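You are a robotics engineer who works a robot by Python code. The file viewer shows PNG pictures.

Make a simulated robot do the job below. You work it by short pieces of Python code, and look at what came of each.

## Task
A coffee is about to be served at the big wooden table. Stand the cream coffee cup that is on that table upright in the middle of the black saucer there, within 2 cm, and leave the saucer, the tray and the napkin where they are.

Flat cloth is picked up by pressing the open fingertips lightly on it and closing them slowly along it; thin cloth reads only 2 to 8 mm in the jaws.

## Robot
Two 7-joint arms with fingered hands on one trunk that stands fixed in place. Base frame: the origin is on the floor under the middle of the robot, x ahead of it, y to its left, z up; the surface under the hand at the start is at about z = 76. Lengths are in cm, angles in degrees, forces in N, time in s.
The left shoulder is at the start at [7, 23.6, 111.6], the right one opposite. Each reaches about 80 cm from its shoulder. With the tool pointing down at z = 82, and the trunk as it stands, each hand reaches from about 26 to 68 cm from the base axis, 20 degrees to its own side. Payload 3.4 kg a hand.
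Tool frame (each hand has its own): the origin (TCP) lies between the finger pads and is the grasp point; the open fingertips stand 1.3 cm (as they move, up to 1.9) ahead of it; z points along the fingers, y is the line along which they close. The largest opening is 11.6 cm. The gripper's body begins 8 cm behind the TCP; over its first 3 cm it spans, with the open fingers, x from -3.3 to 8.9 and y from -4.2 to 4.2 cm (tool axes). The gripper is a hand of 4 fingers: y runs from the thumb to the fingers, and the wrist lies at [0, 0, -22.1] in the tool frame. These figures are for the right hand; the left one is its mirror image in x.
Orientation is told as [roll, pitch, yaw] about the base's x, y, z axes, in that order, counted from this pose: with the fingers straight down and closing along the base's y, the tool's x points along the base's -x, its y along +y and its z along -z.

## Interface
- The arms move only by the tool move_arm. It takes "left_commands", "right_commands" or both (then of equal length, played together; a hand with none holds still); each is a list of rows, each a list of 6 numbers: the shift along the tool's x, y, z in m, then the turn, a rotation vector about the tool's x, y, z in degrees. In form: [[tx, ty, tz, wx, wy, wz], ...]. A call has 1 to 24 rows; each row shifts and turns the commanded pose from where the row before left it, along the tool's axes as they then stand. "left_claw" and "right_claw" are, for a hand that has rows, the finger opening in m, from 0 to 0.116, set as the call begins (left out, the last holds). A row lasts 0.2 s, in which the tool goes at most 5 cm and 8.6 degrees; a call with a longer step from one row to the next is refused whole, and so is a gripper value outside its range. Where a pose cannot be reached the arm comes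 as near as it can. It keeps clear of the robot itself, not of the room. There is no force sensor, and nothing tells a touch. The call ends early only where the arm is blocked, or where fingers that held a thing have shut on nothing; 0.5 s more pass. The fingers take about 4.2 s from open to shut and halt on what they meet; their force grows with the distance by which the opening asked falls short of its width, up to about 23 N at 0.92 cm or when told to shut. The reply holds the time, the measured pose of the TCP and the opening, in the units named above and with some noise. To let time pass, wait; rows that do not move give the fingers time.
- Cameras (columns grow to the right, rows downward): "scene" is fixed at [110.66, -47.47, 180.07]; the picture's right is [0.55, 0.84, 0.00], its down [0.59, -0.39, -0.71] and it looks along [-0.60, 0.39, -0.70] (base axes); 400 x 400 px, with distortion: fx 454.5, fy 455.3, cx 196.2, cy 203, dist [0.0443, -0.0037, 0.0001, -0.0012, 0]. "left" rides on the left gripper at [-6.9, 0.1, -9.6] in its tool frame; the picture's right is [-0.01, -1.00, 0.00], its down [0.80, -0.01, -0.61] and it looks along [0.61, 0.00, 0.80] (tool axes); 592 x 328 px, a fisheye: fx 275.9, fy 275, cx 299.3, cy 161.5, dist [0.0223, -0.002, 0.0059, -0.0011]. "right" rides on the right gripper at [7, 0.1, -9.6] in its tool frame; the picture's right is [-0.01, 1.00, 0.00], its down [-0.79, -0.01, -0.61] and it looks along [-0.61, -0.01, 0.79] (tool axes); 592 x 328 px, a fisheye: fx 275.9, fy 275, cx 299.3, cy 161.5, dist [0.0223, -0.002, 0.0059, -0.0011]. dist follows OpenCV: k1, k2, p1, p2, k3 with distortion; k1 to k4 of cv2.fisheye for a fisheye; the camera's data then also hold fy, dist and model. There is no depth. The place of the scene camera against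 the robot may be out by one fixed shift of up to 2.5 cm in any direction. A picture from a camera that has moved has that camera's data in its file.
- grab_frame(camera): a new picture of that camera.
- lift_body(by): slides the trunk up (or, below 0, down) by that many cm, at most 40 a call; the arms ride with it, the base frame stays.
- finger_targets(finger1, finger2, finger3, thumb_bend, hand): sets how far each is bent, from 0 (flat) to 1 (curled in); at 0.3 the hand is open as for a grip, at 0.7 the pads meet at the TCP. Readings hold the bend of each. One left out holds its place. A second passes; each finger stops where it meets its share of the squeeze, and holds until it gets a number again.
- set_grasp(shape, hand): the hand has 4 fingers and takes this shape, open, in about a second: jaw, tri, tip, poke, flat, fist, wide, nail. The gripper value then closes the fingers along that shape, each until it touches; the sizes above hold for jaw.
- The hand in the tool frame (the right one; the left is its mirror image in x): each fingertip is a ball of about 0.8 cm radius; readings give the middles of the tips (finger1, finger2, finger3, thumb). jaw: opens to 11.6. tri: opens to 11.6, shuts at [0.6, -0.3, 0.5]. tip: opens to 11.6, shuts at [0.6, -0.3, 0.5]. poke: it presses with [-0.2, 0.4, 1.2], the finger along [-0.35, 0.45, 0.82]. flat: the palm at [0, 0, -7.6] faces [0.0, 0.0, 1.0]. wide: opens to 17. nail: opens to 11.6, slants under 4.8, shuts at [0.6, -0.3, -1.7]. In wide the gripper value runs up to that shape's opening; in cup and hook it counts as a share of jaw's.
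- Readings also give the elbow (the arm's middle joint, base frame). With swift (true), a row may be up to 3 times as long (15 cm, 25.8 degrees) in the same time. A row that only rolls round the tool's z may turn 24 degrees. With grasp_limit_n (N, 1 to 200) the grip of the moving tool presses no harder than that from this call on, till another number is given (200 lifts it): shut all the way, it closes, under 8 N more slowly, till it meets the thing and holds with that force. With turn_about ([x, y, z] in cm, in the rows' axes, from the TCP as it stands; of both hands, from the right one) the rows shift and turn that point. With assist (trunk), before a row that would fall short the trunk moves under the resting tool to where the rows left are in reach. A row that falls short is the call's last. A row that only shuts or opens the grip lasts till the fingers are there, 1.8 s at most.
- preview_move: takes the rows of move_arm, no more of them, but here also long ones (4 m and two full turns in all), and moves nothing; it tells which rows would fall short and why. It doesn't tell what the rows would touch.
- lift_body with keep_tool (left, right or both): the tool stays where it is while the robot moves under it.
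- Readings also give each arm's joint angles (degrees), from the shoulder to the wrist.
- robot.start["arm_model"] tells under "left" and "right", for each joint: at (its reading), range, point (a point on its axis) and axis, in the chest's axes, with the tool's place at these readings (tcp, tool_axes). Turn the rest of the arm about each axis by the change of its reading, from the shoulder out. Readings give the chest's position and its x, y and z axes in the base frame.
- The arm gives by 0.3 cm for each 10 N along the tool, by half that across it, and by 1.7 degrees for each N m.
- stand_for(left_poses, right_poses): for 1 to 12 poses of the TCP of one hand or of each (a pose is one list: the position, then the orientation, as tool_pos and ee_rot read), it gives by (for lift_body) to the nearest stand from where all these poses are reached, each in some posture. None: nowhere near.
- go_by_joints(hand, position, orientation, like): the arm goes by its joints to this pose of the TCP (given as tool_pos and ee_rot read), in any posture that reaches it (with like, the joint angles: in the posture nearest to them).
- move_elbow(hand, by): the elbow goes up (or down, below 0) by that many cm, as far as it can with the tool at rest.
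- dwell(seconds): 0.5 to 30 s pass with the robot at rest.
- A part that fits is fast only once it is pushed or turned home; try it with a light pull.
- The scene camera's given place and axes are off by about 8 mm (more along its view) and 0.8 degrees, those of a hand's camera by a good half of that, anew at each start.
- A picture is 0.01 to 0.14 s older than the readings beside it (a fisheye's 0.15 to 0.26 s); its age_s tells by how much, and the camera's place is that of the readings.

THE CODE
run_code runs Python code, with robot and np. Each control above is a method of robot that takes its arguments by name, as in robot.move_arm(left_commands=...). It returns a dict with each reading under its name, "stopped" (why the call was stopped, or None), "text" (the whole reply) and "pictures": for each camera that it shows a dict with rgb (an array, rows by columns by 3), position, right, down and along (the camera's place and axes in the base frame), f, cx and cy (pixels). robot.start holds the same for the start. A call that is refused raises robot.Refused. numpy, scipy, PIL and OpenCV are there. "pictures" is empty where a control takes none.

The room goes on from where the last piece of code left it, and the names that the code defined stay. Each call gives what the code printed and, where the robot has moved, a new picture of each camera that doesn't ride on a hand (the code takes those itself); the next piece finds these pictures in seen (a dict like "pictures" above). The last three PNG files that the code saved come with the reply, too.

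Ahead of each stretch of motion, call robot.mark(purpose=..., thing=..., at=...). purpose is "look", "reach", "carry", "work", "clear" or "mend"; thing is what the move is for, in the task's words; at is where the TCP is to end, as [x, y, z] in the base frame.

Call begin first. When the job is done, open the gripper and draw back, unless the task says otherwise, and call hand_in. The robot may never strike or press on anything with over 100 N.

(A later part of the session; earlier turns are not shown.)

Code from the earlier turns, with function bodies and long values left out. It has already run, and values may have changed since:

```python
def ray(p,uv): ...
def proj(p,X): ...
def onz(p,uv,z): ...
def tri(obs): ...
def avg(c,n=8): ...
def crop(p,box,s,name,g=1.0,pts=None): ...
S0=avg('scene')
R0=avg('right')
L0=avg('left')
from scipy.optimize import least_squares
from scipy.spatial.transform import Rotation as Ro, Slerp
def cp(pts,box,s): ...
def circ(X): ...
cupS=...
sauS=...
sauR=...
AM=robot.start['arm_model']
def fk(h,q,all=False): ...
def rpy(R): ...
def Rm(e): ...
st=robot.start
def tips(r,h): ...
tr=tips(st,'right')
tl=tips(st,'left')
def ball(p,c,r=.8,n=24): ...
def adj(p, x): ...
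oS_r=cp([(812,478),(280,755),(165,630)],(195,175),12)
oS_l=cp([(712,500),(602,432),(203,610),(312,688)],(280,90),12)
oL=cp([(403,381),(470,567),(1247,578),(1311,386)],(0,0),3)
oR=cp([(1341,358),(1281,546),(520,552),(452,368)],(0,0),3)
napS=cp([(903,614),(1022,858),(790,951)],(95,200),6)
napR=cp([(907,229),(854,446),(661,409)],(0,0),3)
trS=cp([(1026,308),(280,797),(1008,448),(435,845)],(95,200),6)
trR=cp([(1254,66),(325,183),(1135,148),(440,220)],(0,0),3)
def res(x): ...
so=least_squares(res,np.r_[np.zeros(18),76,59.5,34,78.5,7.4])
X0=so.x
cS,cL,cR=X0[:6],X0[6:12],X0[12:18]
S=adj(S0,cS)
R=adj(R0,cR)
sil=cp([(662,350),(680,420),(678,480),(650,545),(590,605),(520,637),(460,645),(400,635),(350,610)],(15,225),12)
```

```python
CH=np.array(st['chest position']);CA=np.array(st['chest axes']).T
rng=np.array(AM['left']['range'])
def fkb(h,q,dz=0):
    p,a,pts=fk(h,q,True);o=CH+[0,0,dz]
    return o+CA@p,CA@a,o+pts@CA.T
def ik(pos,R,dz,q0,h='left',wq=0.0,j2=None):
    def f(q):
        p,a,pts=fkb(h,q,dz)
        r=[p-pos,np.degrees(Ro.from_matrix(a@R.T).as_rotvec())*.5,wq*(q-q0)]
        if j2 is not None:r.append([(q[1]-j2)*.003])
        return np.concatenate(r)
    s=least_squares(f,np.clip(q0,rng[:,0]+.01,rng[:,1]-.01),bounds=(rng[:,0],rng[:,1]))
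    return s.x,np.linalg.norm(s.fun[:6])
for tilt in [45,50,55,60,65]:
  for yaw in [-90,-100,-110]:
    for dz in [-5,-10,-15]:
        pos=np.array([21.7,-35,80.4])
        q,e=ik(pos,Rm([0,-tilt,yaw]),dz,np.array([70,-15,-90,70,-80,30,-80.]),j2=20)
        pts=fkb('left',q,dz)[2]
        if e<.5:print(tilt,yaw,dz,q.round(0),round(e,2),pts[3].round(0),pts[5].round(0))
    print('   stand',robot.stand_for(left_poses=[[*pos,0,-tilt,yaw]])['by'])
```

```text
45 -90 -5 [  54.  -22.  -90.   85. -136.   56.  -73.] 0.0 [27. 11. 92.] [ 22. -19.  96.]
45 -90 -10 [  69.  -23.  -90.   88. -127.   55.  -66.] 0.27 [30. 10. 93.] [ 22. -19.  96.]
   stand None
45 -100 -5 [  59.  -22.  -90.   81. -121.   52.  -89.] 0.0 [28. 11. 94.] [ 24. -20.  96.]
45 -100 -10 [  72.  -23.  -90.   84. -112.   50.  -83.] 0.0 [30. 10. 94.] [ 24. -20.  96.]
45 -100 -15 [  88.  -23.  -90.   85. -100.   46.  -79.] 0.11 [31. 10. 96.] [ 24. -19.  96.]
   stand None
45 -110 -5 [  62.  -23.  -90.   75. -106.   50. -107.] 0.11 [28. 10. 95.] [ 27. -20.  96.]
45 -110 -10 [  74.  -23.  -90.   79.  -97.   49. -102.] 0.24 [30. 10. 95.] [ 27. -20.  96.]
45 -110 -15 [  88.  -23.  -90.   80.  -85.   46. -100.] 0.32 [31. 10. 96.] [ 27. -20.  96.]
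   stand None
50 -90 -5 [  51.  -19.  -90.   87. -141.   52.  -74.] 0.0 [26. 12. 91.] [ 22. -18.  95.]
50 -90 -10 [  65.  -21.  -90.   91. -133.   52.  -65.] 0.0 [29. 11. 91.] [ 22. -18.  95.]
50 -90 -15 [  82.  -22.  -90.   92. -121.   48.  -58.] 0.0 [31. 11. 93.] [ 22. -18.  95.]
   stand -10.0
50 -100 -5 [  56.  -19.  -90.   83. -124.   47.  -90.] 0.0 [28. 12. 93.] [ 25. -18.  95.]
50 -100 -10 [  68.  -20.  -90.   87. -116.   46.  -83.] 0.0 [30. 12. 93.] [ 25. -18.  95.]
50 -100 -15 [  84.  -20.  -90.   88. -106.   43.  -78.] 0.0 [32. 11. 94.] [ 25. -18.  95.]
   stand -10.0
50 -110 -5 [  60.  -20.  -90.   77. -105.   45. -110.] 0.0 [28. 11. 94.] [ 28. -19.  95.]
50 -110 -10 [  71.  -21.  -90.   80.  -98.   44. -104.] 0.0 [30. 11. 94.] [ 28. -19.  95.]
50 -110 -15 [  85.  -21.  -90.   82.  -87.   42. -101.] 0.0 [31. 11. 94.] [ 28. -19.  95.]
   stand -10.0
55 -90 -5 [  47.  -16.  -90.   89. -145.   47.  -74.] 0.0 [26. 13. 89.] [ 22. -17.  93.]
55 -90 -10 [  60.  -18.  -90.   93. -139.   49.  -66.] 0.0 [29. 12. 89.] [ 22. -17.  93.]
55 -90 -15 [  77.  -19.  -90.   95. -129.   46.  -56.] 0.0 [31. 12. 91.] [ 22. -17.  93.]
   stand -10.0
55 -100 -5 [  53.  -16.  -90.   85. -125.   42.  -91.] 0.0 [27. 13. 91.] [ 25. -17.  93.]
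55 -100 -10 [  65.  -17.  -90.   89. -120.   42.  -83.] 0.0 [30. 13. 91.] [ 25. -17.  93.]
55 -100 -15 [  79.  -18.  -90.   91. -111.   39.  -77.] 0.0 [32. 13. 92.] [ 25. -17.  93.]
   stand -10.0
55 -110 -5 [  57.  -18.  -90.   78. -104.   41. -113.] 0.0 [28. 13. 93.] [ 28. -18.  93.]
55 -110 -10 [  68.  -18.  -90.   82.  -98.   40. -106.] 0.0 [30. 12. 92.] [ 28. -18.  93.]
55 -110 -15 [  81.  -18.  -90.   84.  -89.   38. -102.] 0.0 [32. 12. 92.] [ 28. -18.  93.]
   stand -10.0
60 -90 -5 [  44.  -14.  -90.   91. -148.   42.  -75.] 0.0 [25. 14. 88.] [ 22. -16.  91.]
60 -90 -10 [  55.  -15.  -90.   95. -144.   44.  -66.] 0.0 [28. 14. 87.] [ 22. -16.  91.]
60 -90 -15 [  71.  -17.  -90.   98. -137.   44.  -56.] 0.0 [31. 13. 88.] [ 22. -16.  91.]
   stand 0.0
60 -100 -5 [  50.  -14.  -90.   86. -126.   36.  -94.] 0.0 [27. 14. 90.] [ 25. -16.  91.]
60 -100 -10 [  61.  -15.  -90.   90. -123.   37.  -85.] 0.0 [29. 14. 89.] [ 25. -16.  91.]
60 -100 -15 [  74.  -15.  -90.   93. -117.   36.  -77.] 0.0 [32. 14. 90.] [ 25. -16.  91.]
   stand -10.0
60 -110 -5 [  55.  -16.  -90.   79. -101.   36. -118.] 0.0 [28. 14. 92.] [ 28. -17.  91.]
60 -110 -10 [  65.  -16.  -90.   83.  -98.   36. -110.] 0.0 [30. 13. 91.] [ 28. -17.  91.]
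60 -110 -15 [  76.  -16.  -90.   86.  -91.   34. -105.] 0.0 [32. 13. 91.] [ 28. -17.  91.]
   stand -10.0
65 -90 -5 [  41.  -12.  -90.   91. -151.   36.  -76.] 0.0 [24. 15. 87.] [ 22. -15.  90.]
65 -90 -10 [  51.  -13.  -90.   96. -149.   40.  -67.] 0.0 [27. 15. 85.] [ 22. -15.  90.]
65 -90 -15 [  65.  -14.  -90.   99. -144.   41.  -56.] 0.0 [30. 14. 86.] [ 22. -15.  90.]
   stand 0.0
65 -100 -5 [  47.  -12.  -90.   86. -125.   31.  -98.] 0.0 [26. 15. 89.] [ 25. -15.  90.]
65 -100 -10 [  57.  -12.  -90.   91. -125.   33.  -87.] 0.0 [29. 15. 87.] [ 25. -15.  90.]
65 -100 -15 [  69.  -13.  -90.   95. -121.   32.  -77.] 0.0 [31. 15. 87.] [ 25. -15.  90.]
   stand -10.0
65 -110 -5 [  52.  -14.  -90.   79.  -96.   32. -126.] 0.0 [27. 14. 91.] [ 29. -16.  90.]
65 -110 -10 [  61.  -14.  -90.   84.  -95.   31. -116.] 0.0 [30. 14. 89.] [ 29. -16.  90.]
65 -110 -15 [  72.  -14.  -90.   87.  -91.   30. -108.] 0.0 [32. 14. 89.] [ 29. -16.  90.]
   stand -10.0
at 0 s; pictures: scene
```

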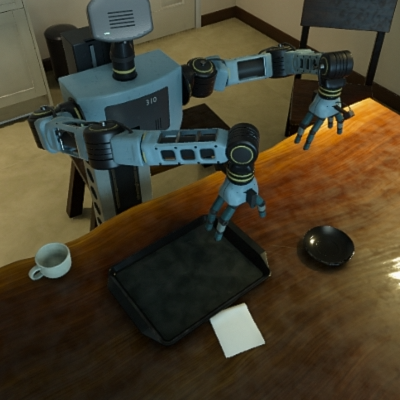

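```python
from scipy.interpolate import PchipInterpolator, CubicSpline
def rows_of(poses):
    out=[]
    for (p0,Ra),(p1,Rb) in zip(poses[:-1],poses[1:]):
        out.append([*map(float,Ra.T@(p1-p0)/100),*map(float,np.degrees(Ro.from_matrix(Ra.T@Rb).as_rotvec()))])
    return out
def path(W,n,ease=.25):
    W=np.array(W,float)
    d=np.maximum(np.linalg.norm(np.diff(W[:,:3],axis=0),axis=1)/5,np.linalg.norm(np.diff(W[:,3:],axis=0),axis=1)/8.6)
    s=np.r_[0,np.cumsum(d)]/d.sum();f=PchipInterpolator(s,W,axis=0)
    u=(np.arange(n)+.5)/n
    v=np.minimum(1,np.minimum(u,1-u)/ease+.15) if ease else np.ones(n)
    t=np.r_[0,np.cumsum(v)]/v.sum()
    return [(w[:3],Rm(w[3:])) for w in f(t)]
def chk(rows):
    r=np.array(rows);return (np.linalg.norm(r[:,:3],axis=1).max()*100).round(2),np.linalg.norm(r[:,3:],axis=1).max().round(2)
cur=np.r_[st['left_tool_pos'],st['left_ee_rot']]
for tilt,yaw in [(55,-95),(58,-95),(60,-90),(60,-97),(63,-95)]:
    q,e=ik(np.array([21.7,-35,80.2]),Rm([0,-tilt,yaw]),0,np.array([50,-15,-90,70,-120,30,-80.]),j2=20);print(tilt,yaw,q.round(0),e.round(2))
    W=[cur,[37,18,98,0,-30,-45],[26,-10,91,0,-tilt+3,yaw+5],[22.7,-24,85,0,-tilt,yaw],[21.7,-35.5,80,0,-tilt,yaw]]
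    rows=rows_of(path(W,22,0))
    print(chk(rows),robot.preview_move(left_commands=rows)['text'])
```

```text
55 -95 [  41.  -16.  -90.   81. -138.   40.  -91.] 0.0
(np.float64(4.29), np.float64(8.06)) left hand would fall short: row 8, 9, 10, 11 (row 8: joint 4 at its end (1 is at the shoulder); short by 2.7 cm and 5.0 degrees; the last pose is in reach with the trunk moved by -5.0 cm; with assist the robot looks for a place from which the rows are in reach)
left fingertips at the last pose, as now bent (base frame): [[28.1, -37.8, 81.2], [28.3, -35.6, 78.1], [15.1, -34.5, 78.0], [14.9, -36.6, 81.2]]
58 -95 [  40.  -14.  -90.   82. -139.   37.  -92.] 0.0
(np.float64(4.29), np.float64(8.3)) left hand would fall short: row 8, 9, 10, 11 (row 8: joint 4 at its end (1 is at the shoulder); short by 2.6 cm and 5.0 degrees; another posture of the arm reaches the last pose; with assist the robot looks for a place from which the rows are in reach)
left fingertips at the last pose, as now bent (base frame): [[28.1, -37.7, 81.3], [28.3, -35.7, 78.0], [15.1, -34.6, 78.0], [15.0, -36.6, 81.2]]
60 -90 [  36.  -13.  -90.   84. -150.   36.  -83.] 0.0
(np.float64(4.29), np.float64(7.75)) left hand would fall short: row 8, 9, 10, 11, 12 (row 8: joint 4 at its end (1 is at the shoulder); short by 2.7 cm and 5.0 degrees; another posture of the arm reaches the last pose; with assist the robot looks for a place from which the rows are in reach)
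left fingertips at the last pose, as now bent (base frame): [[28.2, -37.1, 81.3], [28.2, -35.2, 78.0], [15.0, -35.2, 78.0], [15.0, -37.1, 81.3]]
60 -97 [  40.  -13.  -90.   81. -133.   34.  -98.] 0.0
(np.float64(4.22), np.float64(8.66)) left hand would fall short: row 8, 9, 10, 11, 12, 13, 14, 15, 16, 17, 18, 19, 20, 21, 22 (row 8: joint 4 at its end (1 is at the shoulder); short by 3.1 cm and 6.0 degrees; another posture of the arm reaches the last pose; with assist the robot looks for a place from which the rows are in reach)
left fingertips at the last pose, as now bent (base frame): [[28.0, -37.9, 81.3], [28.3, -36.0, 78.0], [15.2, -34.4, 78.0], [14.9, -36.3, 81.3]]
63 -95 [  38.  -12.  -90.   82. -138.   30.  -95.] 0.0
(np.float64(4.23), np.float64(8.65)) left hand would fall short: row 8, 9, 10, 11, 12, 13, 14, 15, 16, 17, 18, 19, 20, 21, 22 (row 8: joint 4 at its end (1 is at the shoulder); short by 2.7 cm and 5.0 degrees; another posture of the arm reaches the last pose; with assist the robot looks for a place from which the rows are in reach)
left fingertips at the last pose, as now bent (base frame): [[28.1, -37.6, 81.4], [28.2, -35.9, 78.0], [15.1, -34.7, 78.0], [14.9, -36.5, 81.3]]
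at 0 s; pictures: scene
```

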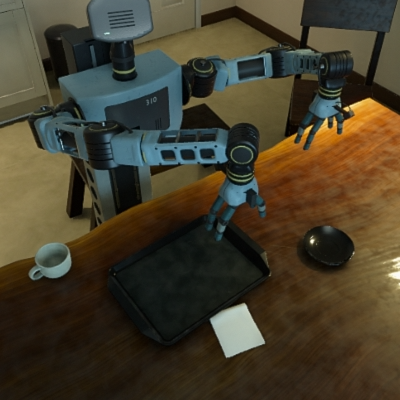

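```python
def path2(Wp,Ra,Rb,n,fr,ease=.2,e0=True,e1=True):
    # Wp positions, fr: share of the turn done at each waypoint
    Wp=np.array(Wp,float);fr=np.array(fr,float);rv=Ro.from_matrix(Rb@Ra.T).as_rotvec();ang=np.degrees(np.linalg.norm(rv))
    d=np.maximum(np.linalg.norm(np.diff(Wp,axis=0),axis=1)/5,np.abs(np.diff(fr))*ang/8.6)
    s=np.r_[0,np.cumsum(d)]/d.sum();f=PchipInterpolator(s,np.c_[Wp,fr],axis=0)
    u=(np.arange(n)+.5)/n;v=np.ones(n)
    if ease and e0:v=np.minimum(v,u/ease+.2)
    if ease and e1:v=np.minimum(v,(1-u)/ease+.2)
    t=np.r_[0,np.cumsum(v)]/v.sum()
    return [(w[:3],Ro.from_rotvec(rv*w[3]).as_matrix()@Ra) for w in f(t)]
def seg(a,b,n=12): return np.linspace(a,b,n)
def body(p,R,pts,h):
    sx=1 if h=='right' else -1
    loc=np.array([[1.9,6.6,.5],[-1.9,6.6,.5],[1.9,-6.6,.5],[-1.9,-6.6,.5],[1.9,6.6,-4],[-1.9,6.6,-4],[1.9,-6.6,-4],[-1.9,-6.6,-4],[7.5*sx,0,-10]])
    X=np.vstack([seg(pts[1],pts[3]),seg(pts[3],pts[5]),seg(pts[5],p-9*R[:,2]),p+loc@R.T])
    return X,np.r_[np.full(24,5.),np.full(12,4.5),np.full(8,1.),2.2]
pr,Rr,ptr=fkb('right',st['right_joint angles']);BR,rR=body(pr,Rr,ptr,'right')
def audit(ps,q,dz=0,show=True):
    q=np.array(q,float)
    for p,Rk in ps:
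        q,e=ik(p,Rk,dz,q,wq=.003);pts=fkb('left',q,dz)[2];B,rb=body(p,Rk,pts,'left')
        dm=(np.linalg.norm(B[:,None]-(BR+[0,0,dz])[None],axis=2)-rb[:,None]-rR[None]).min()
        if show:print(p.round(0),q.round(0),e.round(1),'elb',pts[3].round(0),'wr',pts[5].round(0),'gap',dm.round(0))
    return q
for tilt,yaw in [(57,-97),(60,-95),(60,-100)]:
    G=Rm([0,-tilt,yaw]);g=np.array([21.7,-35.3,80.2])
    ps=path2([cur[:3],[40,14,92],[30,-10,88],g-11*G[:,2],g],Rm(cur[3:]),G,24,[0,.45,.85,1,1],0)
    rows=rows_of(ps);print(chk(rows),robot.preview_move(left_commands=rows)['text'])
audit(ps,st['left_joint angles'])
```

```text
(np.float64(3.86), np.float64(6.54)) every row is in reach
left fingertips at the last pose, as now bent (base frame): [[28.0, -37.8, 81.4], [28.3, -35.7, 78.2], [15.2, -34.1, 78.2], [14.9, -36.2, 81.4]]
(np.float64(3.81), np.float64(6.5)) every row is in reach
left fingertips at the last pose, as now bent (base frame): [[28.1, -37.5, 81.5], [28.3, -35.6, 78.3], [15.1, -34.4, 78.2], [15.0, -36.3, 81.5]]
(np.float64(3.76), np.float64(6.71)) every row is in reach
left fingertips at the last pose, as now bent (base frame): [[27.9, -38.0, 81.5], [28.2, -36.2, 78.3], [15.2, -33.9, 78.2], [14.9, -35.8, 81.5]]
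[ 40.  43. 103.] [ 76.  81. -51. 101. -87. 115. -70.] 0.0 elb [ 14.  50. 112.] wr [ 41.  44. 125.] gap 28.0
[ 40.  40. 101.] [ 74.  83. -52. 108. -83. 109. -69.] 0.0 elb [ 13.  50. 112.] wr [ 40.  41. 123.] gap 25.0
[ 40.  37. 100.] [ 72.  84. -53. 113. -81. 102. -68.] 0.0 elb [ 13.  51. 112.] wr [ 39.  39. 122.] gap 22.0
[40. 33. 98.] [ 70.  84. -53. 118. -80.  96. -69.] 0.0 elb [ 13.  51. 111.] wr [ 38.  37. 120.] gap 20.0
[40. 30. 97.] [ 68.  83. -54. 122. -80.  91. -69.] 0.0 elb [ 13.  51. 111.] wr [ 38.  34. 118.] gap 18.0
[40. 26. 96.] [ 67.  82. -55. 125. -80.  85. -70.] 0.0 elb [ 14.  50. 111.] wr [ 37.  32. 117.] gap 16.0
[40. 23. 94.] [ 65.  79. -56. 128. -82.  80. -71.] 0.0 elb [ 14.  50. 110.] wr [ 37.  30. 115.] gap 13.0
[40. 20. 93.] [ 63.  76. -57. 129. -84.  76. -72.] 0.0 elb [ 16.  50. 109.] wr [ 37.  28. 114.] gap 11.0
[40. 16. 93.] [ 62.  73. -59. 131. -87.  72. -73.] 0.0 elb [ 17.  49. 108.] wr [ 36.  26. 112.] gap 9.0
[40. 13. 92.] [ 61.  69. -60. 131. -90.  68. -74.] 0.0 elb [ 18.  48. 107.] wr [ 36.  24. 111.] gap 7.0
[39. 10. 91.] [ 59.  65. -62. 131. -93.  65. -76.] 0.0 elb [ 20.  47. 106.] wr [ 36.  22. 109.] gap 7.0
[38.  7. 91.] [ 57.  61. -63. 132. -96.  61. -79.] 0.0 elb [ 21.  46. 104.] wr [ 35.  20. 108.] gap 9.0
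[37.  3. 90.] [ 56.  57. -65. 133. -99.  58. -81.] 0.0 elb [ 22.  45. 103.] wr [ 34.  18. 107.] gap 10.0
[35.  0. 89.] [  54.   53.  -67.  134. -103.   55.  -83.] 0.0 elb [ 23.  44. 102.] wr [ 33.  15. 105.] gap 11.0
[33. -3. 89.] [  52.   48.  -70.  133. -107.   52.  -85.] 0.0 elb [ 24.  42. 100.] wr [ 32.  13. 104.] gap 13.0
[32. -6. 89.] [  51.   43.  -73.  132. -111.   50.  -87.] 0.0 elb [25. 40. 98.] wr [ 31.  11. 103.] gap 14.0
[ 30. -10.  88.] [  50.   36.  -75.  129. -115.   49.  -88.] 0.0 elb [26. 38. 97.] wr [ 30.   8. 101.] gap 14.0
[ 29. -13.  88.] [  50.   30.  -78.  126. -118.   47.  -90.] 0.0 elb [27. 35. 96.] wr [ 30.   5. 100.] gap 15.0
[ 27. -16.  87.] [  49.   24.  -80.  122. -120.   45.  -93.] 0.0 elb [27. 32. 95.] wr [29.  2. 99.] gap 13.0
[ 26. -20.  87.] [  49.   18.  -82.  117. -122.   43.  -95.] 0.0 elb [27. 29. 94.] wr [28. -1. 98.] gap 12.0
[ 24. -23.  86.] [  48.   11.  -84.  112. -124.   42.  -97.] 0.0 elb [28. 26. 93.] wr [27. -4. 98.] gap 12.0
[ 23. -26.  86.] [  47.    5.  -86.  106. -126.   41.  -97.] 0.0 elb [27. 23. 93.] wr [27. -7. 97.] gap 12.0
[ 23. -29.  84.] [  46.   -2.  -87.   98. -127.   39.  -97.] 0.0 elb [27. 20. 93.] wr [ 26. -10.  95.] gap 13.0
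[ 22. -32.  82.] [  44.   -8.  -89.   89. -127.   36.  -99.] 0.0 elb [26. 17. 92.] wr [ 25. -13.  94.] gap 14.0
[ 22. -35.  80.] [  43.  -14.  -91.   78. -125.   32. -104.] 0.0 elb [25. 14. 93.] wr [ 25. -16.  91.] gap 16.0
at 0 s; pictures: scene
```

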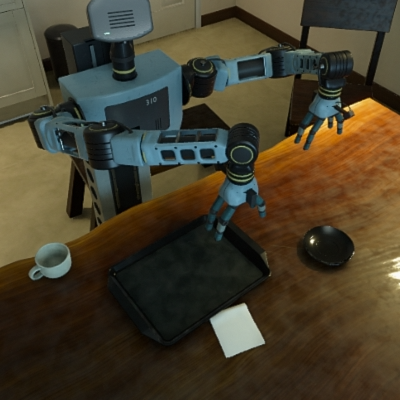

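```python
TILT,YAW=58,-97
G=Rm([0,-TILT,YAW]);g=np.array([21.7,-35.0,80.2]);pre=g-11*G[:,2]
whole=[(cur[:3],Rm(cur[3:]))]+path2([cur[:3],[39.5,14,92],[30,-10,88.5],pre],Rm(cur[3:]),G,8,[0,.45,.85,1],0)[1:]+[(g,G),(g+[1,2,7],G),(np.array([36,-10,88.]),Rm([0,-TILT,-75])),(np.array([48,14,88.]),Rm([0,-TILT,-50])),(np.array([59.5,35,86]),Rm([0,-TILT,-30])),(np.array([59.5,35,80.5]),Rm([0,-TILT,-30]))]
t=robot.preview_move(left_commands=rows_of(whole))['text'];print(t)
ps=path2([cur[:3],[39.5,14,92],[30,-10,88.5],pre],Rm(cur[3:]),G,22,[0,.45,.85,1],.2)
rows=rows_of(ps);t2=robot.preview_move(left_commands=rows)['text'];print(chk(rows),t2)
if t.startswith('every') and t2.startswith('every'):
    robot.mark(purpose='reach',thing='cream coffee cup',at=[float(v) for v in pre])
    r=robot.move_arm(left_commands=rows,left_claw=0.116);print(r['text'])
    L1=avg('left');S1=avg('scene')
    crop(L1,(0,0,592,328),3,'a.png',.6)
```

```text
every row is in reach
left fingertips at the last pose, as now bent (base frame): [[63.9, 39.8, 82.0], [62.2, 40.8, 78.8], [55.6, 29.4, 78.7], [57.3, 28.4, 82.0]]
(np.float64(4.03), np.float64(7.14)) every row is in reach
left fingertips at the last pose, as now bent (base frame): [[29.1, -28.2, 87.3], [29.4, -26.2, 84.1], [16.3, -24.6, 84.1], [16.0, -26.6, 87.3]]
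t: 5.8
left_tool_pos: [22.75, -26.12, 86.2]
left_ee_rot: [0.0, -57.7, -96.9]
left_width: 11.59
left_shape: jaw
left_bend: [0.3, 0.3, 0.3, 0.3]
left_fingertips: [[-1.89, 6.56, 0.48], [1.91, 6.57, 0.5], [1.94, -6.57, 0.45], [-1.83, -6.54, 0.5]]
left_joint angles: [47.1, 3.6, -86.1, 108.8, -133.4, 45.4, -87.6]
left_elbow: [27.39, 22.59, 93.07]
right_tool_pos: [54.79, 1.97, 103.92]
right_ee_rot: [-0.1, 0.1, 0.0]
right_width: 11.58
right_shape: jaw
right_bend: [0.3, 0.3, 0.3, 0.3]
right_fingertips: [[1.86, 6.6, 0.54], [-1.93, 6.6, 0.54], [-1.86, -6.63, 0.51], [1.93, -6.61, 0.45]]
right_joint angles: [109.7, -5.2, -96.1, 42.3, -71.0, 99.2, 138.0]
right_elbow: [32.59, -18.12, 120.46]
left joints allow a turn about the tool's z of: [160.0, -110.0]
trunk travel left (down, up): [-62.3, 31.7]
chest position: [0.26, 0.07, 111.58]
chest axes: [[1.0, 0.0, -0.0028], [0.0, 1.0, 0.0001], [0.0028, -0.0001, 1.0]]
at 6 s; pictures: scene, a.png
```

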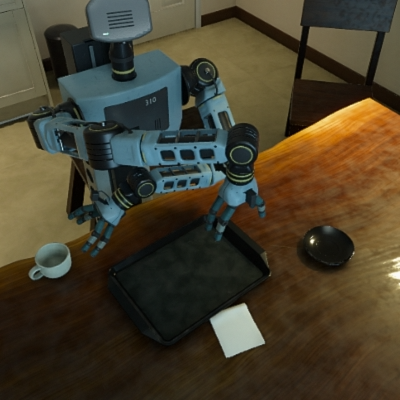

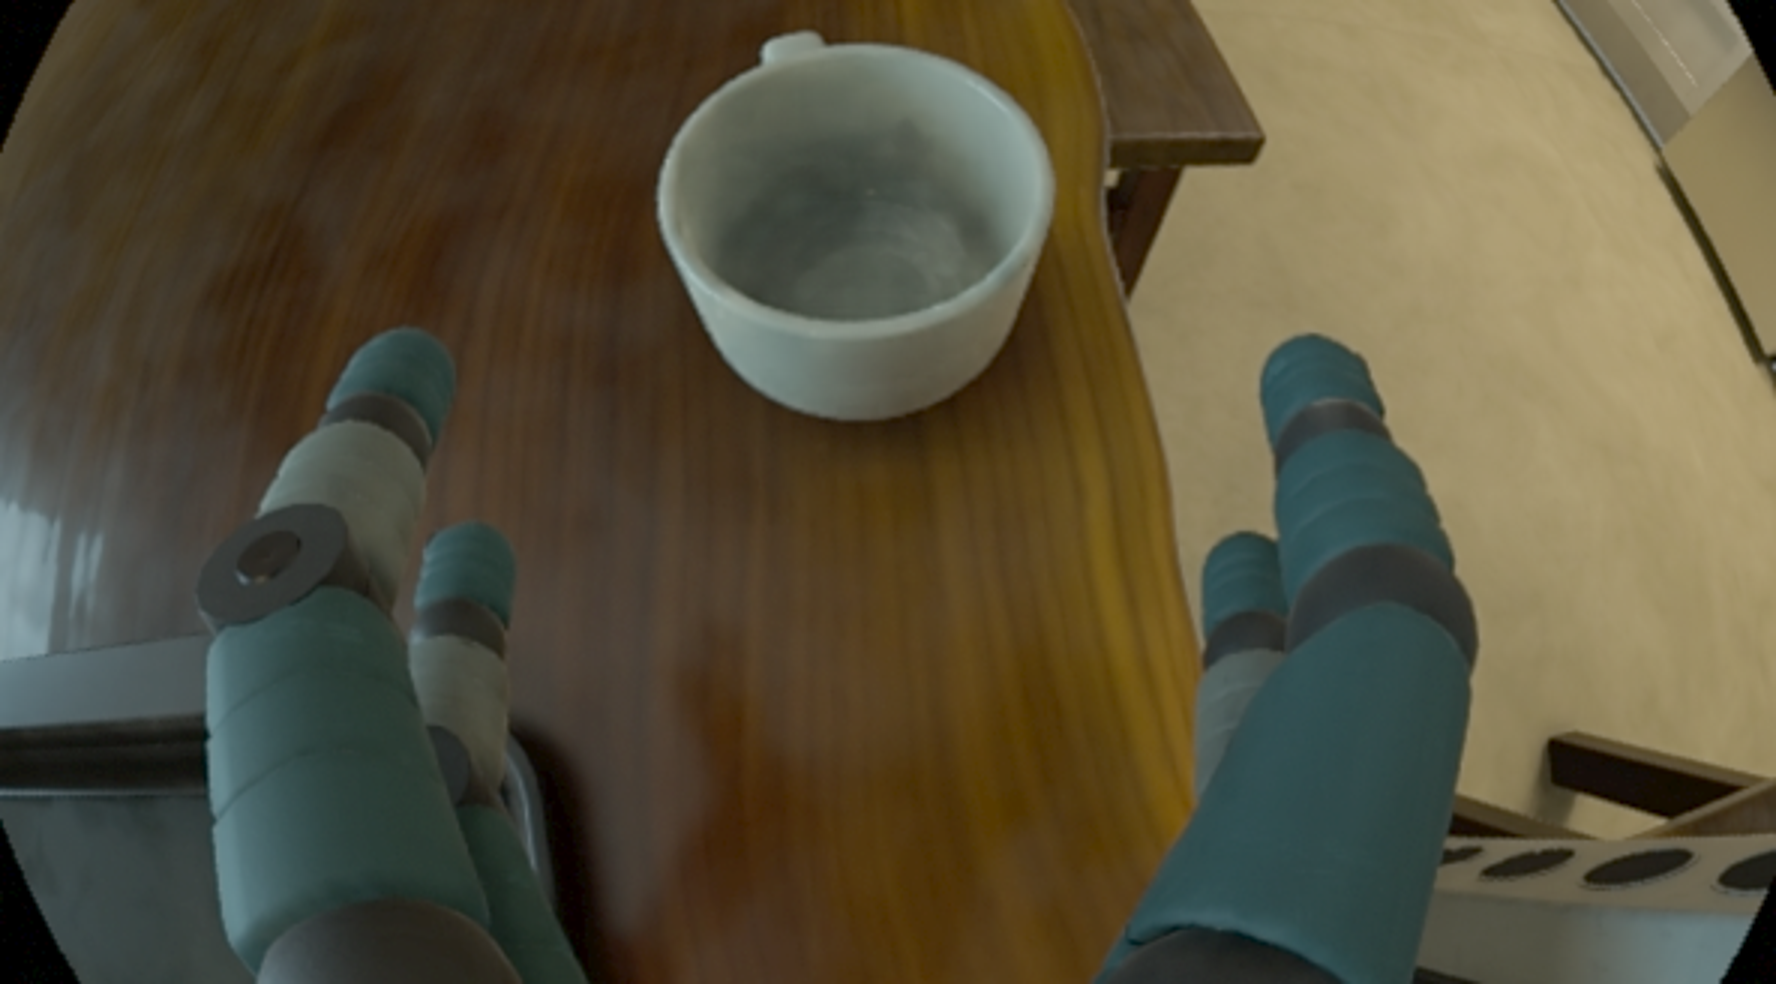

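```python
r1=r
cupL=cp([(658,205),(668,155),(700,105),(755,67),(830,46),(880,44),(940,56),(1000,88),(1040,135),(1055,185),(1044,235),(1005,282),(940,320),(860,338),(790,334),(725,305),(678,260)],(0,0),3)
L=adj(L1,cL)
for z in [81.5,82,82.5,83,83.5]: print(z,circ(onz(S,cupS,z)),circ(onz(L,cupL,z)))
tl1=tips(r1,'left')
crop(S1,(55,190,135,270),12,'a.png',.55,np.vstack([ball(S,c) for c in tl1]))
crop(L1,(200,0,370,150),6,'b.png',.6,cupL)
silL=cp([(690,300),(715,348),(760,392),(810,414),(860,420),(910,413),(960,390),(1000,345),(1025,295)],(0,0),3)
for zr in [82.5,83]:
    c,r0,_=circ(onz(L,cupL,zr))
    print(zr,[(d,np.linalg.norm(onz(L,silL,zr-d)[:,:2]-c,axis=1).min().round(2)) for d in [1,2,3,3.5,4,4.5,5,6,7]])
    print([(d,circ(onz(L,silL[2:-2],zr-d))) for d in [3.5,4,4.5,5]])
```

```text
81.5 (array([ 20.38, -35.05]), np.float64(4.66), np.float64(0.047)) (array([ 22.17, -36.41]), np.float64(4.94), np.float64(0.029))
82 (array([ 20.82, -35.11]), np.float64(4.63), np.float64(0.046)) (array([ 22.19, -35.96]), np.float64(4.78), np.float64(0.028))
82.5 (array([ 21.27, -35.17]), np.float64(4.61), np.float64(0.046)) (array([ 22.21, -35.5 ]), np.float64(4.62), np.float64(0.027))
83 (array([ 21.72, -35.22]), np.float64(4.59), np.float64(0.046)) (array([ 22.24, -35.04]), np.float64(4.46), np.float64(0.026))
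83.5 (array([ 22.16, -35.28]), np.float64(4.56), np.float64(0.046)) (array([ 22.26, -34.59]), np.float64(4.31), np.float64(0.025))
82.5 [(1, np.float64(4.76)), (2, np.float64(4.62)), (3, np.float64(4.52)), (3.5, np.float64(4.51)), (4, np.float64(4.41)), (4.5, np.float64(4.32)), (5, np.float64(4.16)), (6, np.float64(3.69)), (7, np.float64(3.23))]
[(3.5, (array([ 22.24, -34.81]), np.float64(4.17), np.float64(0.002))), (4, (array([ 22.22, -35.16]), np.float64(4.28), np.float64(0.002))), (4.5, (array([ 22.2 , -35.51]), np.float64(4.4), np.float64(0.002))), (5, (array([ 22.19, -35.86]), np.float64(4.52), np.float64(0.002)))]
83 [(1, np.float64(4.59)), (2, np.float64(4.45)), (3, np.float64(4.36)), (3.5, np.float64(4.34)), (4, np.float64(4.24)), (4.5, np.float64(4.15)), (5, np.float64(3.93)), (6, np.float64(3.47)), (7, np.float64(3.0))]
[(3.5, (array([ 22.26, -34.46]), np.float64(4.05), np.float64(0.002))), (4, (array([ 22.24, -34.81]), np.float64(4.17), np.float64(0.002))), (4.5, (array([ 22.22, -35.16]), np.float64(4.28), np.float64(0.002))), (5, (array([ 22.2 , -35.51]), np.float64(4.4), np.float64(0.002)))]
at 6 s; pictures: a.png, b.png
```

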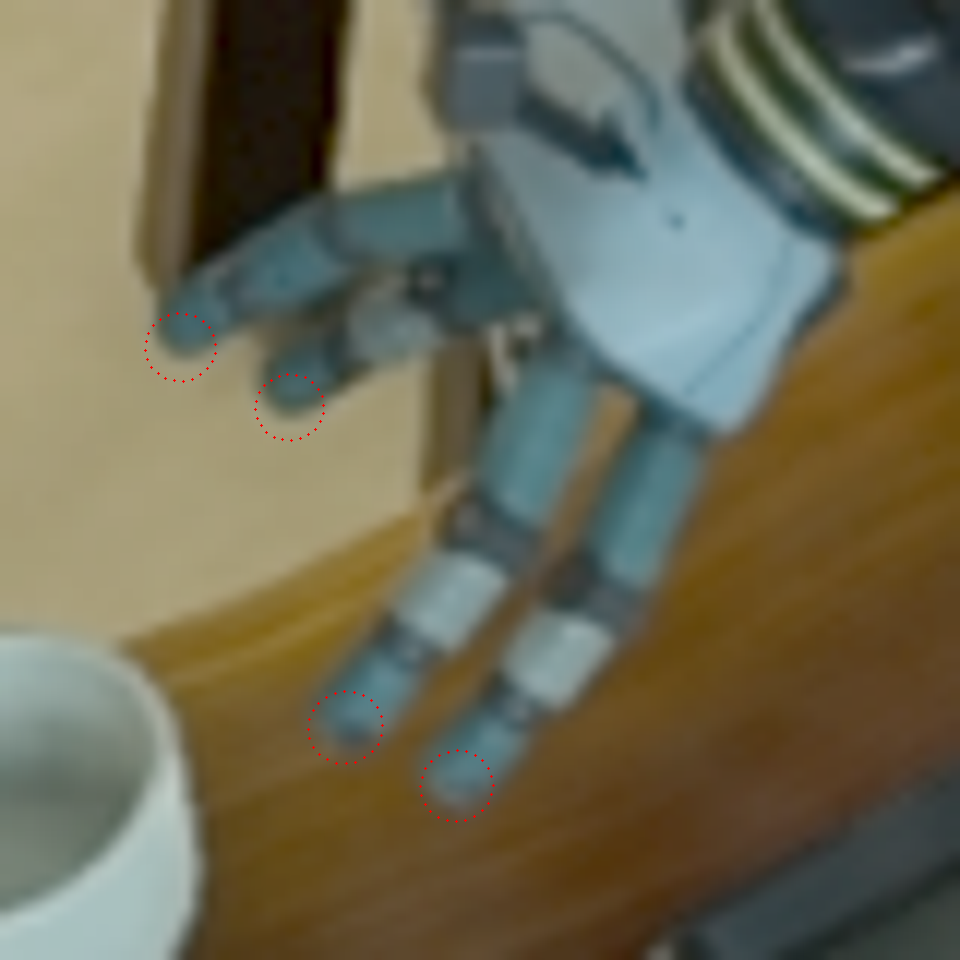

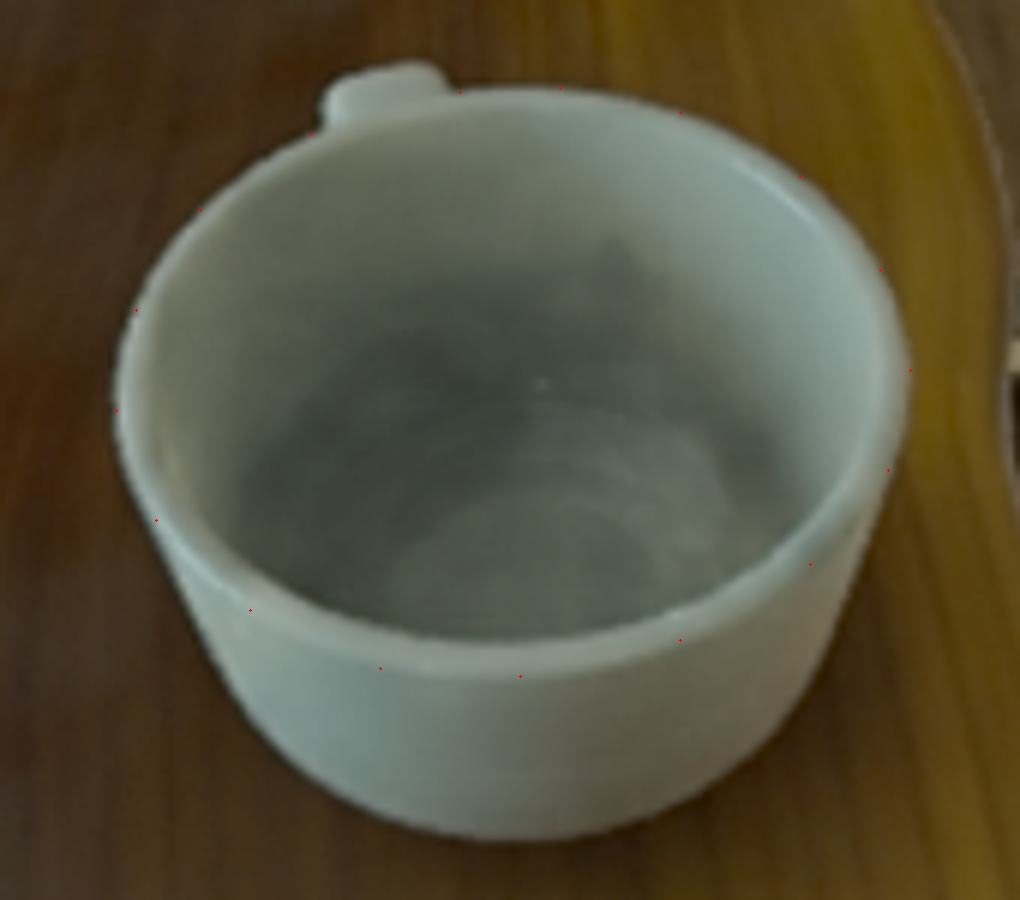

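```python
g=np.array([22.17,-35.15,80.35])
ps=path2([pre,g-6*G[:,2],g],G,G,6,[0,.5,1],.3)
rows=rows_of(ps);t=robot.preview_move(left_commands=rows)['text'];print(chk(rows),t)
def brief(r): print({k:r[k] for k in ['stopped','t','left_tool_pos','left_ee_rot','left_width','left_bend','left_fingertips','left_joint angles','chest position']})
if t.startswith('every'):
    robot.mark(purpose='reach',thing='cream coffee cup',at=[float(v) for v in g])
    r2=robot.move_arm(left_commands=rows);brief(r2)
    L2=avg('left',4);S2=avg('scene',4)
    crop(L2,(0,0,592,328),2,'a.png',.6)
    if r2['stopped'] is None and np.linalg.norm(np.array(r2['left_tool_pos'])-g)<.6:
        r3=robot.move_arm(left_commands=[[0]*6],left_claw=0.0,grasp_limit_n=15);brief(r3)
        L3=avg('left');S3=avg('scene')
        crop(L3,(0,0,592,328),3,'b.png',.6);crop(S3,(10,200,120,300),8,'c.png',.6)
```

```text
(np.float64(2.23), np.float64(0.0)) every row is in reach
left fingertips at the last pose, as now bent (base frame): [[28.5, -37.6, 81.6], [28.7, -35.6, 78.4], [15.6, -34.0, 78.4], [15.4, -36.0, 81.6]]
{'stopped': None, 't': 7.8, 'left_tool_pos': [22.23, -35.62, 80.3], 'left_ee_rot': [0.0, -57.7, -96.9], 'left_width': 11.59, 'left_bend': [0.3, 0.3, 0.3, 0.3], 'left_fingertips': [[-1.89, 6.56, 0.48], [1.91, 6.57, 0.5], [1.94, -6.57, 0.45], [-1.83, -6.54, 0.5]], 'left_joint angles': [48.6, -15.8, -95.5, 79.4, -131.0, 31.6, -89.3], 'chest position': [0.26, 0.02, 111.53]}
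{'stopped': None, 't': 10.3, 'left_tool_pos': [22.22, -35.61, 80.31], 'left_ee_rot': [-0.1, -57.6, -96.9], 'left_width': 8.71, 'left_bend': [0.43, 0.44, 0.41, 0.38], 'left_fingertips': [[-1.85, 4.68, 0.5], [1.88, 4.58, 0.48], [1.9, -4.91, 0.53], [-1.89, -5.12, 0.48]], 'left_joint angles': [48.6, -15.8, -95.5, 79.4, -131.0, 31.7, -89.2], 'chest position': [0.26, 0.02, 111.53]}
at 10 s; pictures: scene, a.png, b.png, c.png
```

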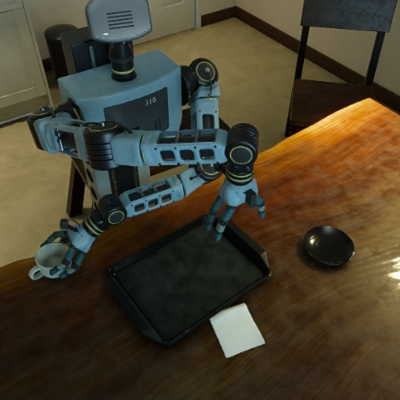

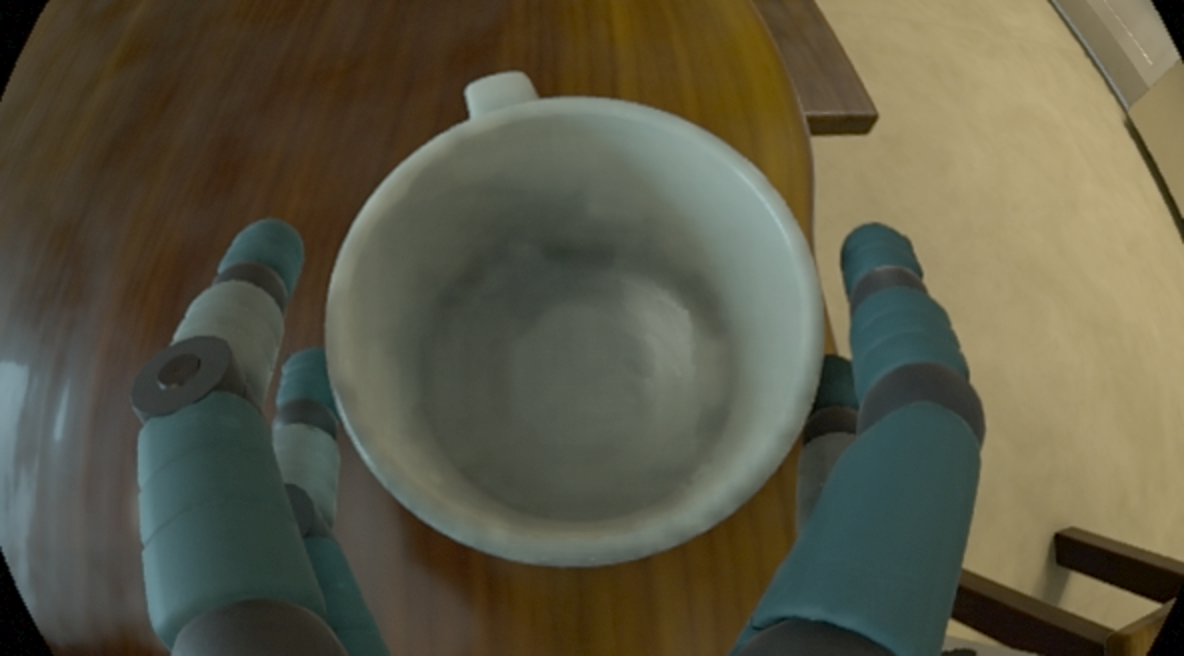

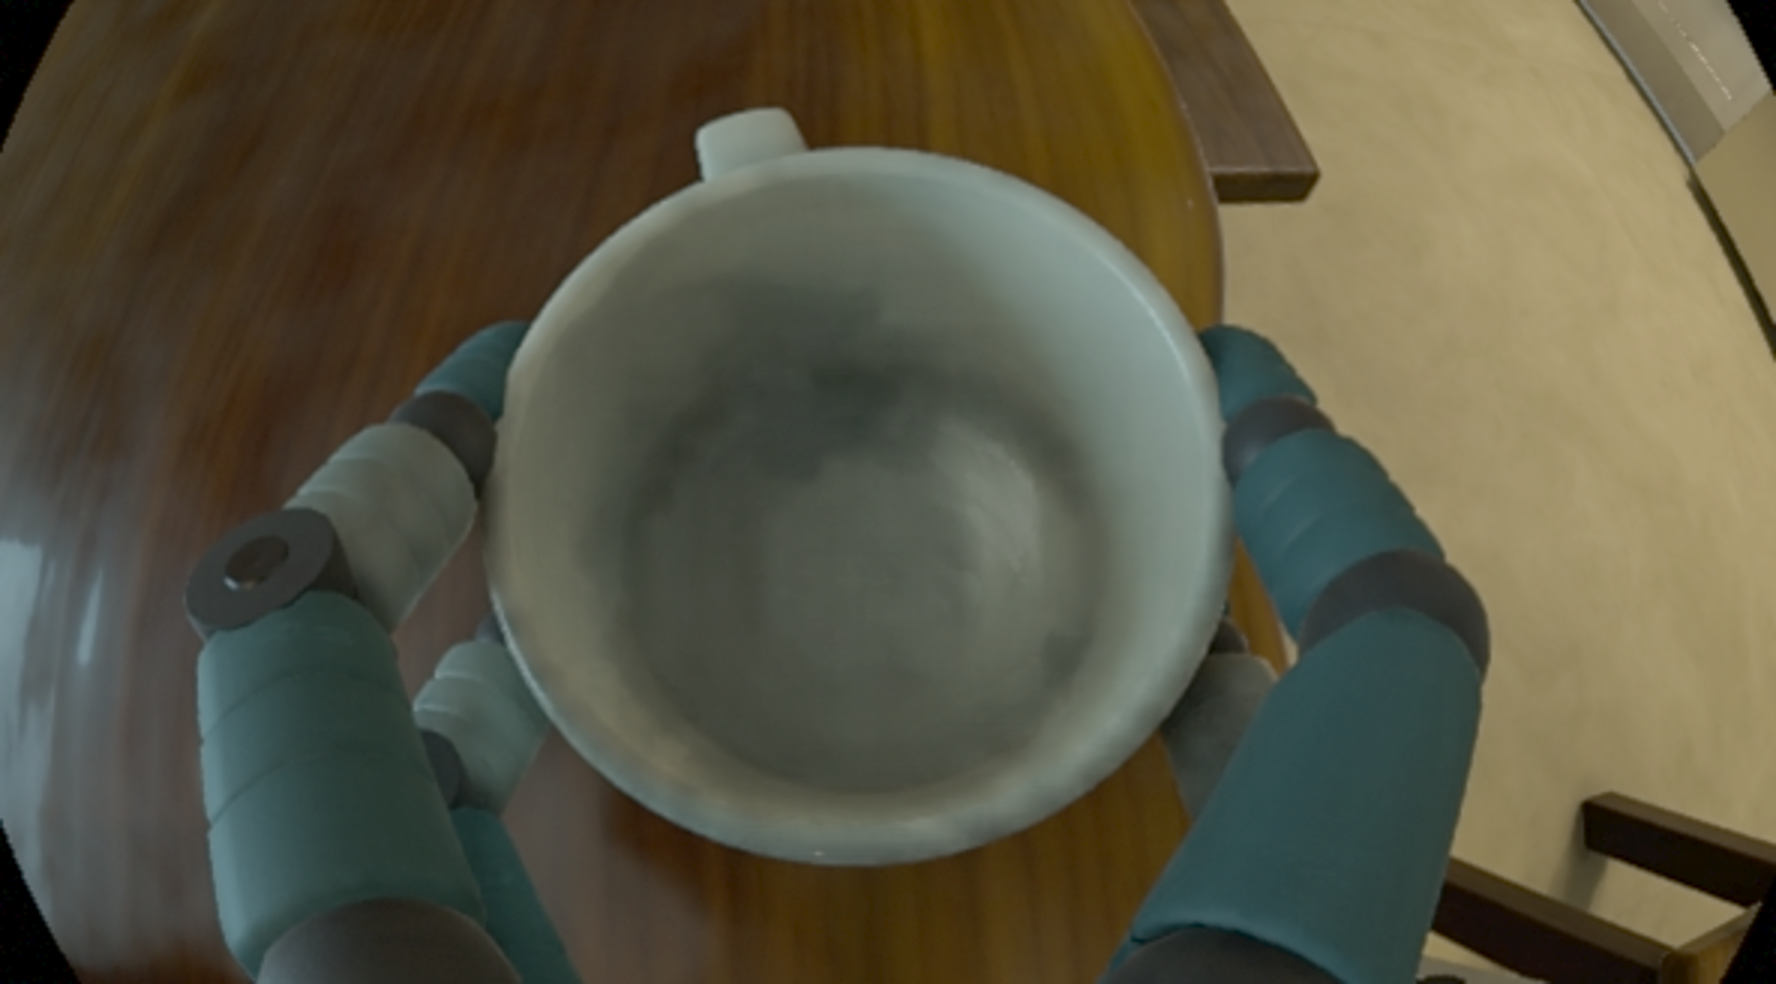

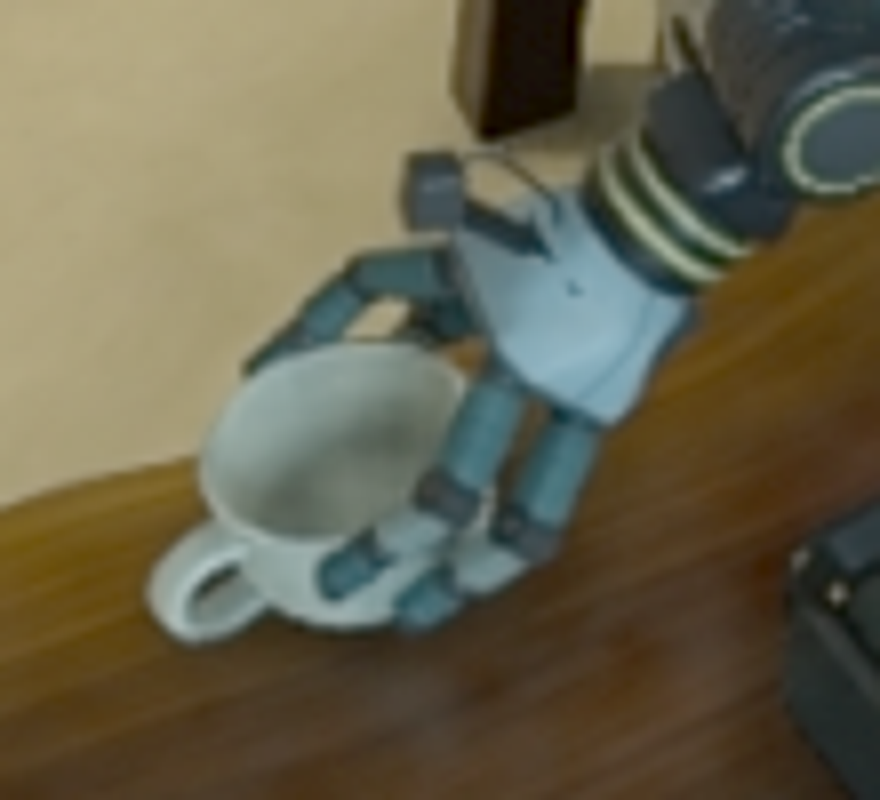

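```python
cupL3=cp([(487,520),(500,420),(535,320),(610,237),(700,182),(810,151),(870,147),(960,159),(1060,200),(1140,262),(1200,345),(1233,500),(1215,630),(1160,735),(1080,805),(970,852),(860,866),(740,850),(640,802),(555,725),(505,630)],(0,0),3)
La=adj(L3,cL)
for z in [82,82.3,82.6,82.9]: print(z,circ(onz(L,cupL,z)),circ(onz(La,cupL3,z)))
p3=np.array(r3['left_tool_pos']);R3=Rm(r3['left_ee_rot'])
up=np.array([26,-29.5,87.5])
ps=path2([p3,p3+[.3,.3,3],up],R3,R3,6,[0,.5,1],.4,e1=True)
rows=rows_of(ps);t=robot.preview_move(left_commands=rows)['text'];print(chk(rows),t)
if t.startswith('every'):
    robot.mark(purpose='carry',thing='cream coffee cup',at=[float(v) for v in up])
    r4=robot.move_arm(left_commands=rows);brief(r4)
    L4=avg('left');S4=avg('scene')
    crop(L4,(0,0,592,328),3,'b.png',.6,cupL3);crop(S4,(20,180,130,290),8,'c.png',.6)
```

```text
82 (array([ 22.19, -35.96]), np.float64(4.78), np.float64(0.028)) (array([ 22.15, -35.69]), np.float64(4.87), np.float64(0.056))
82.3 (array([ 22.21, -35.68]), np.float64(4.69), np.float64(0.027)) (array([ 22.15, -35.56]), np.float64(4.71), np.float64(0.054))
82.6 (array([ 22.22, -35.41]), np.float64(4.59), np.float64(0.027)) (array([ 22.15, -35.43]), np.float64(4.55), np.float64(0.053))
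82.9 (array([ 22.23, -35.14]), np.float64(4.5), np.float64(0.026)) (array([ 22.15, -35.3 ]), np.float64(4.39), np.float64(0.051))
(np.float64(2.5), np.float64(0.0)) every row is in reach
left fingertips at the last pose, as now bent (base frame): [[30.3, -31.2, 88.8], [30.5, -29.2, 85.5], [21.0, -28.0, 85.5], [20.5, -30.0, 88.7]]
{'stopped': None, 't': 12.0, 'left_tool_pos': [25.73, -29.05, 87.29], 'left_ee_rot': [0.0, -57.7, -97.0], 'left_width': 8.6, 'left_bend': [0.44, 0.44, 0.41, 0.38], 'left_fingertips': [[-1.91, 4.63, 0.48], [1.88, 4.58, 0.48], [1.9, -4.91, 0.53], [-1.89, -5.12, 0.48]], 'left_joint angles': [55.7, -2.0, -87.5, 99.3, -125.0, 40.7, -88.6], 'chest position': [0.3, 0.06, 111.61]}
at 12 s; pictures: scene, b.png, c.png
```

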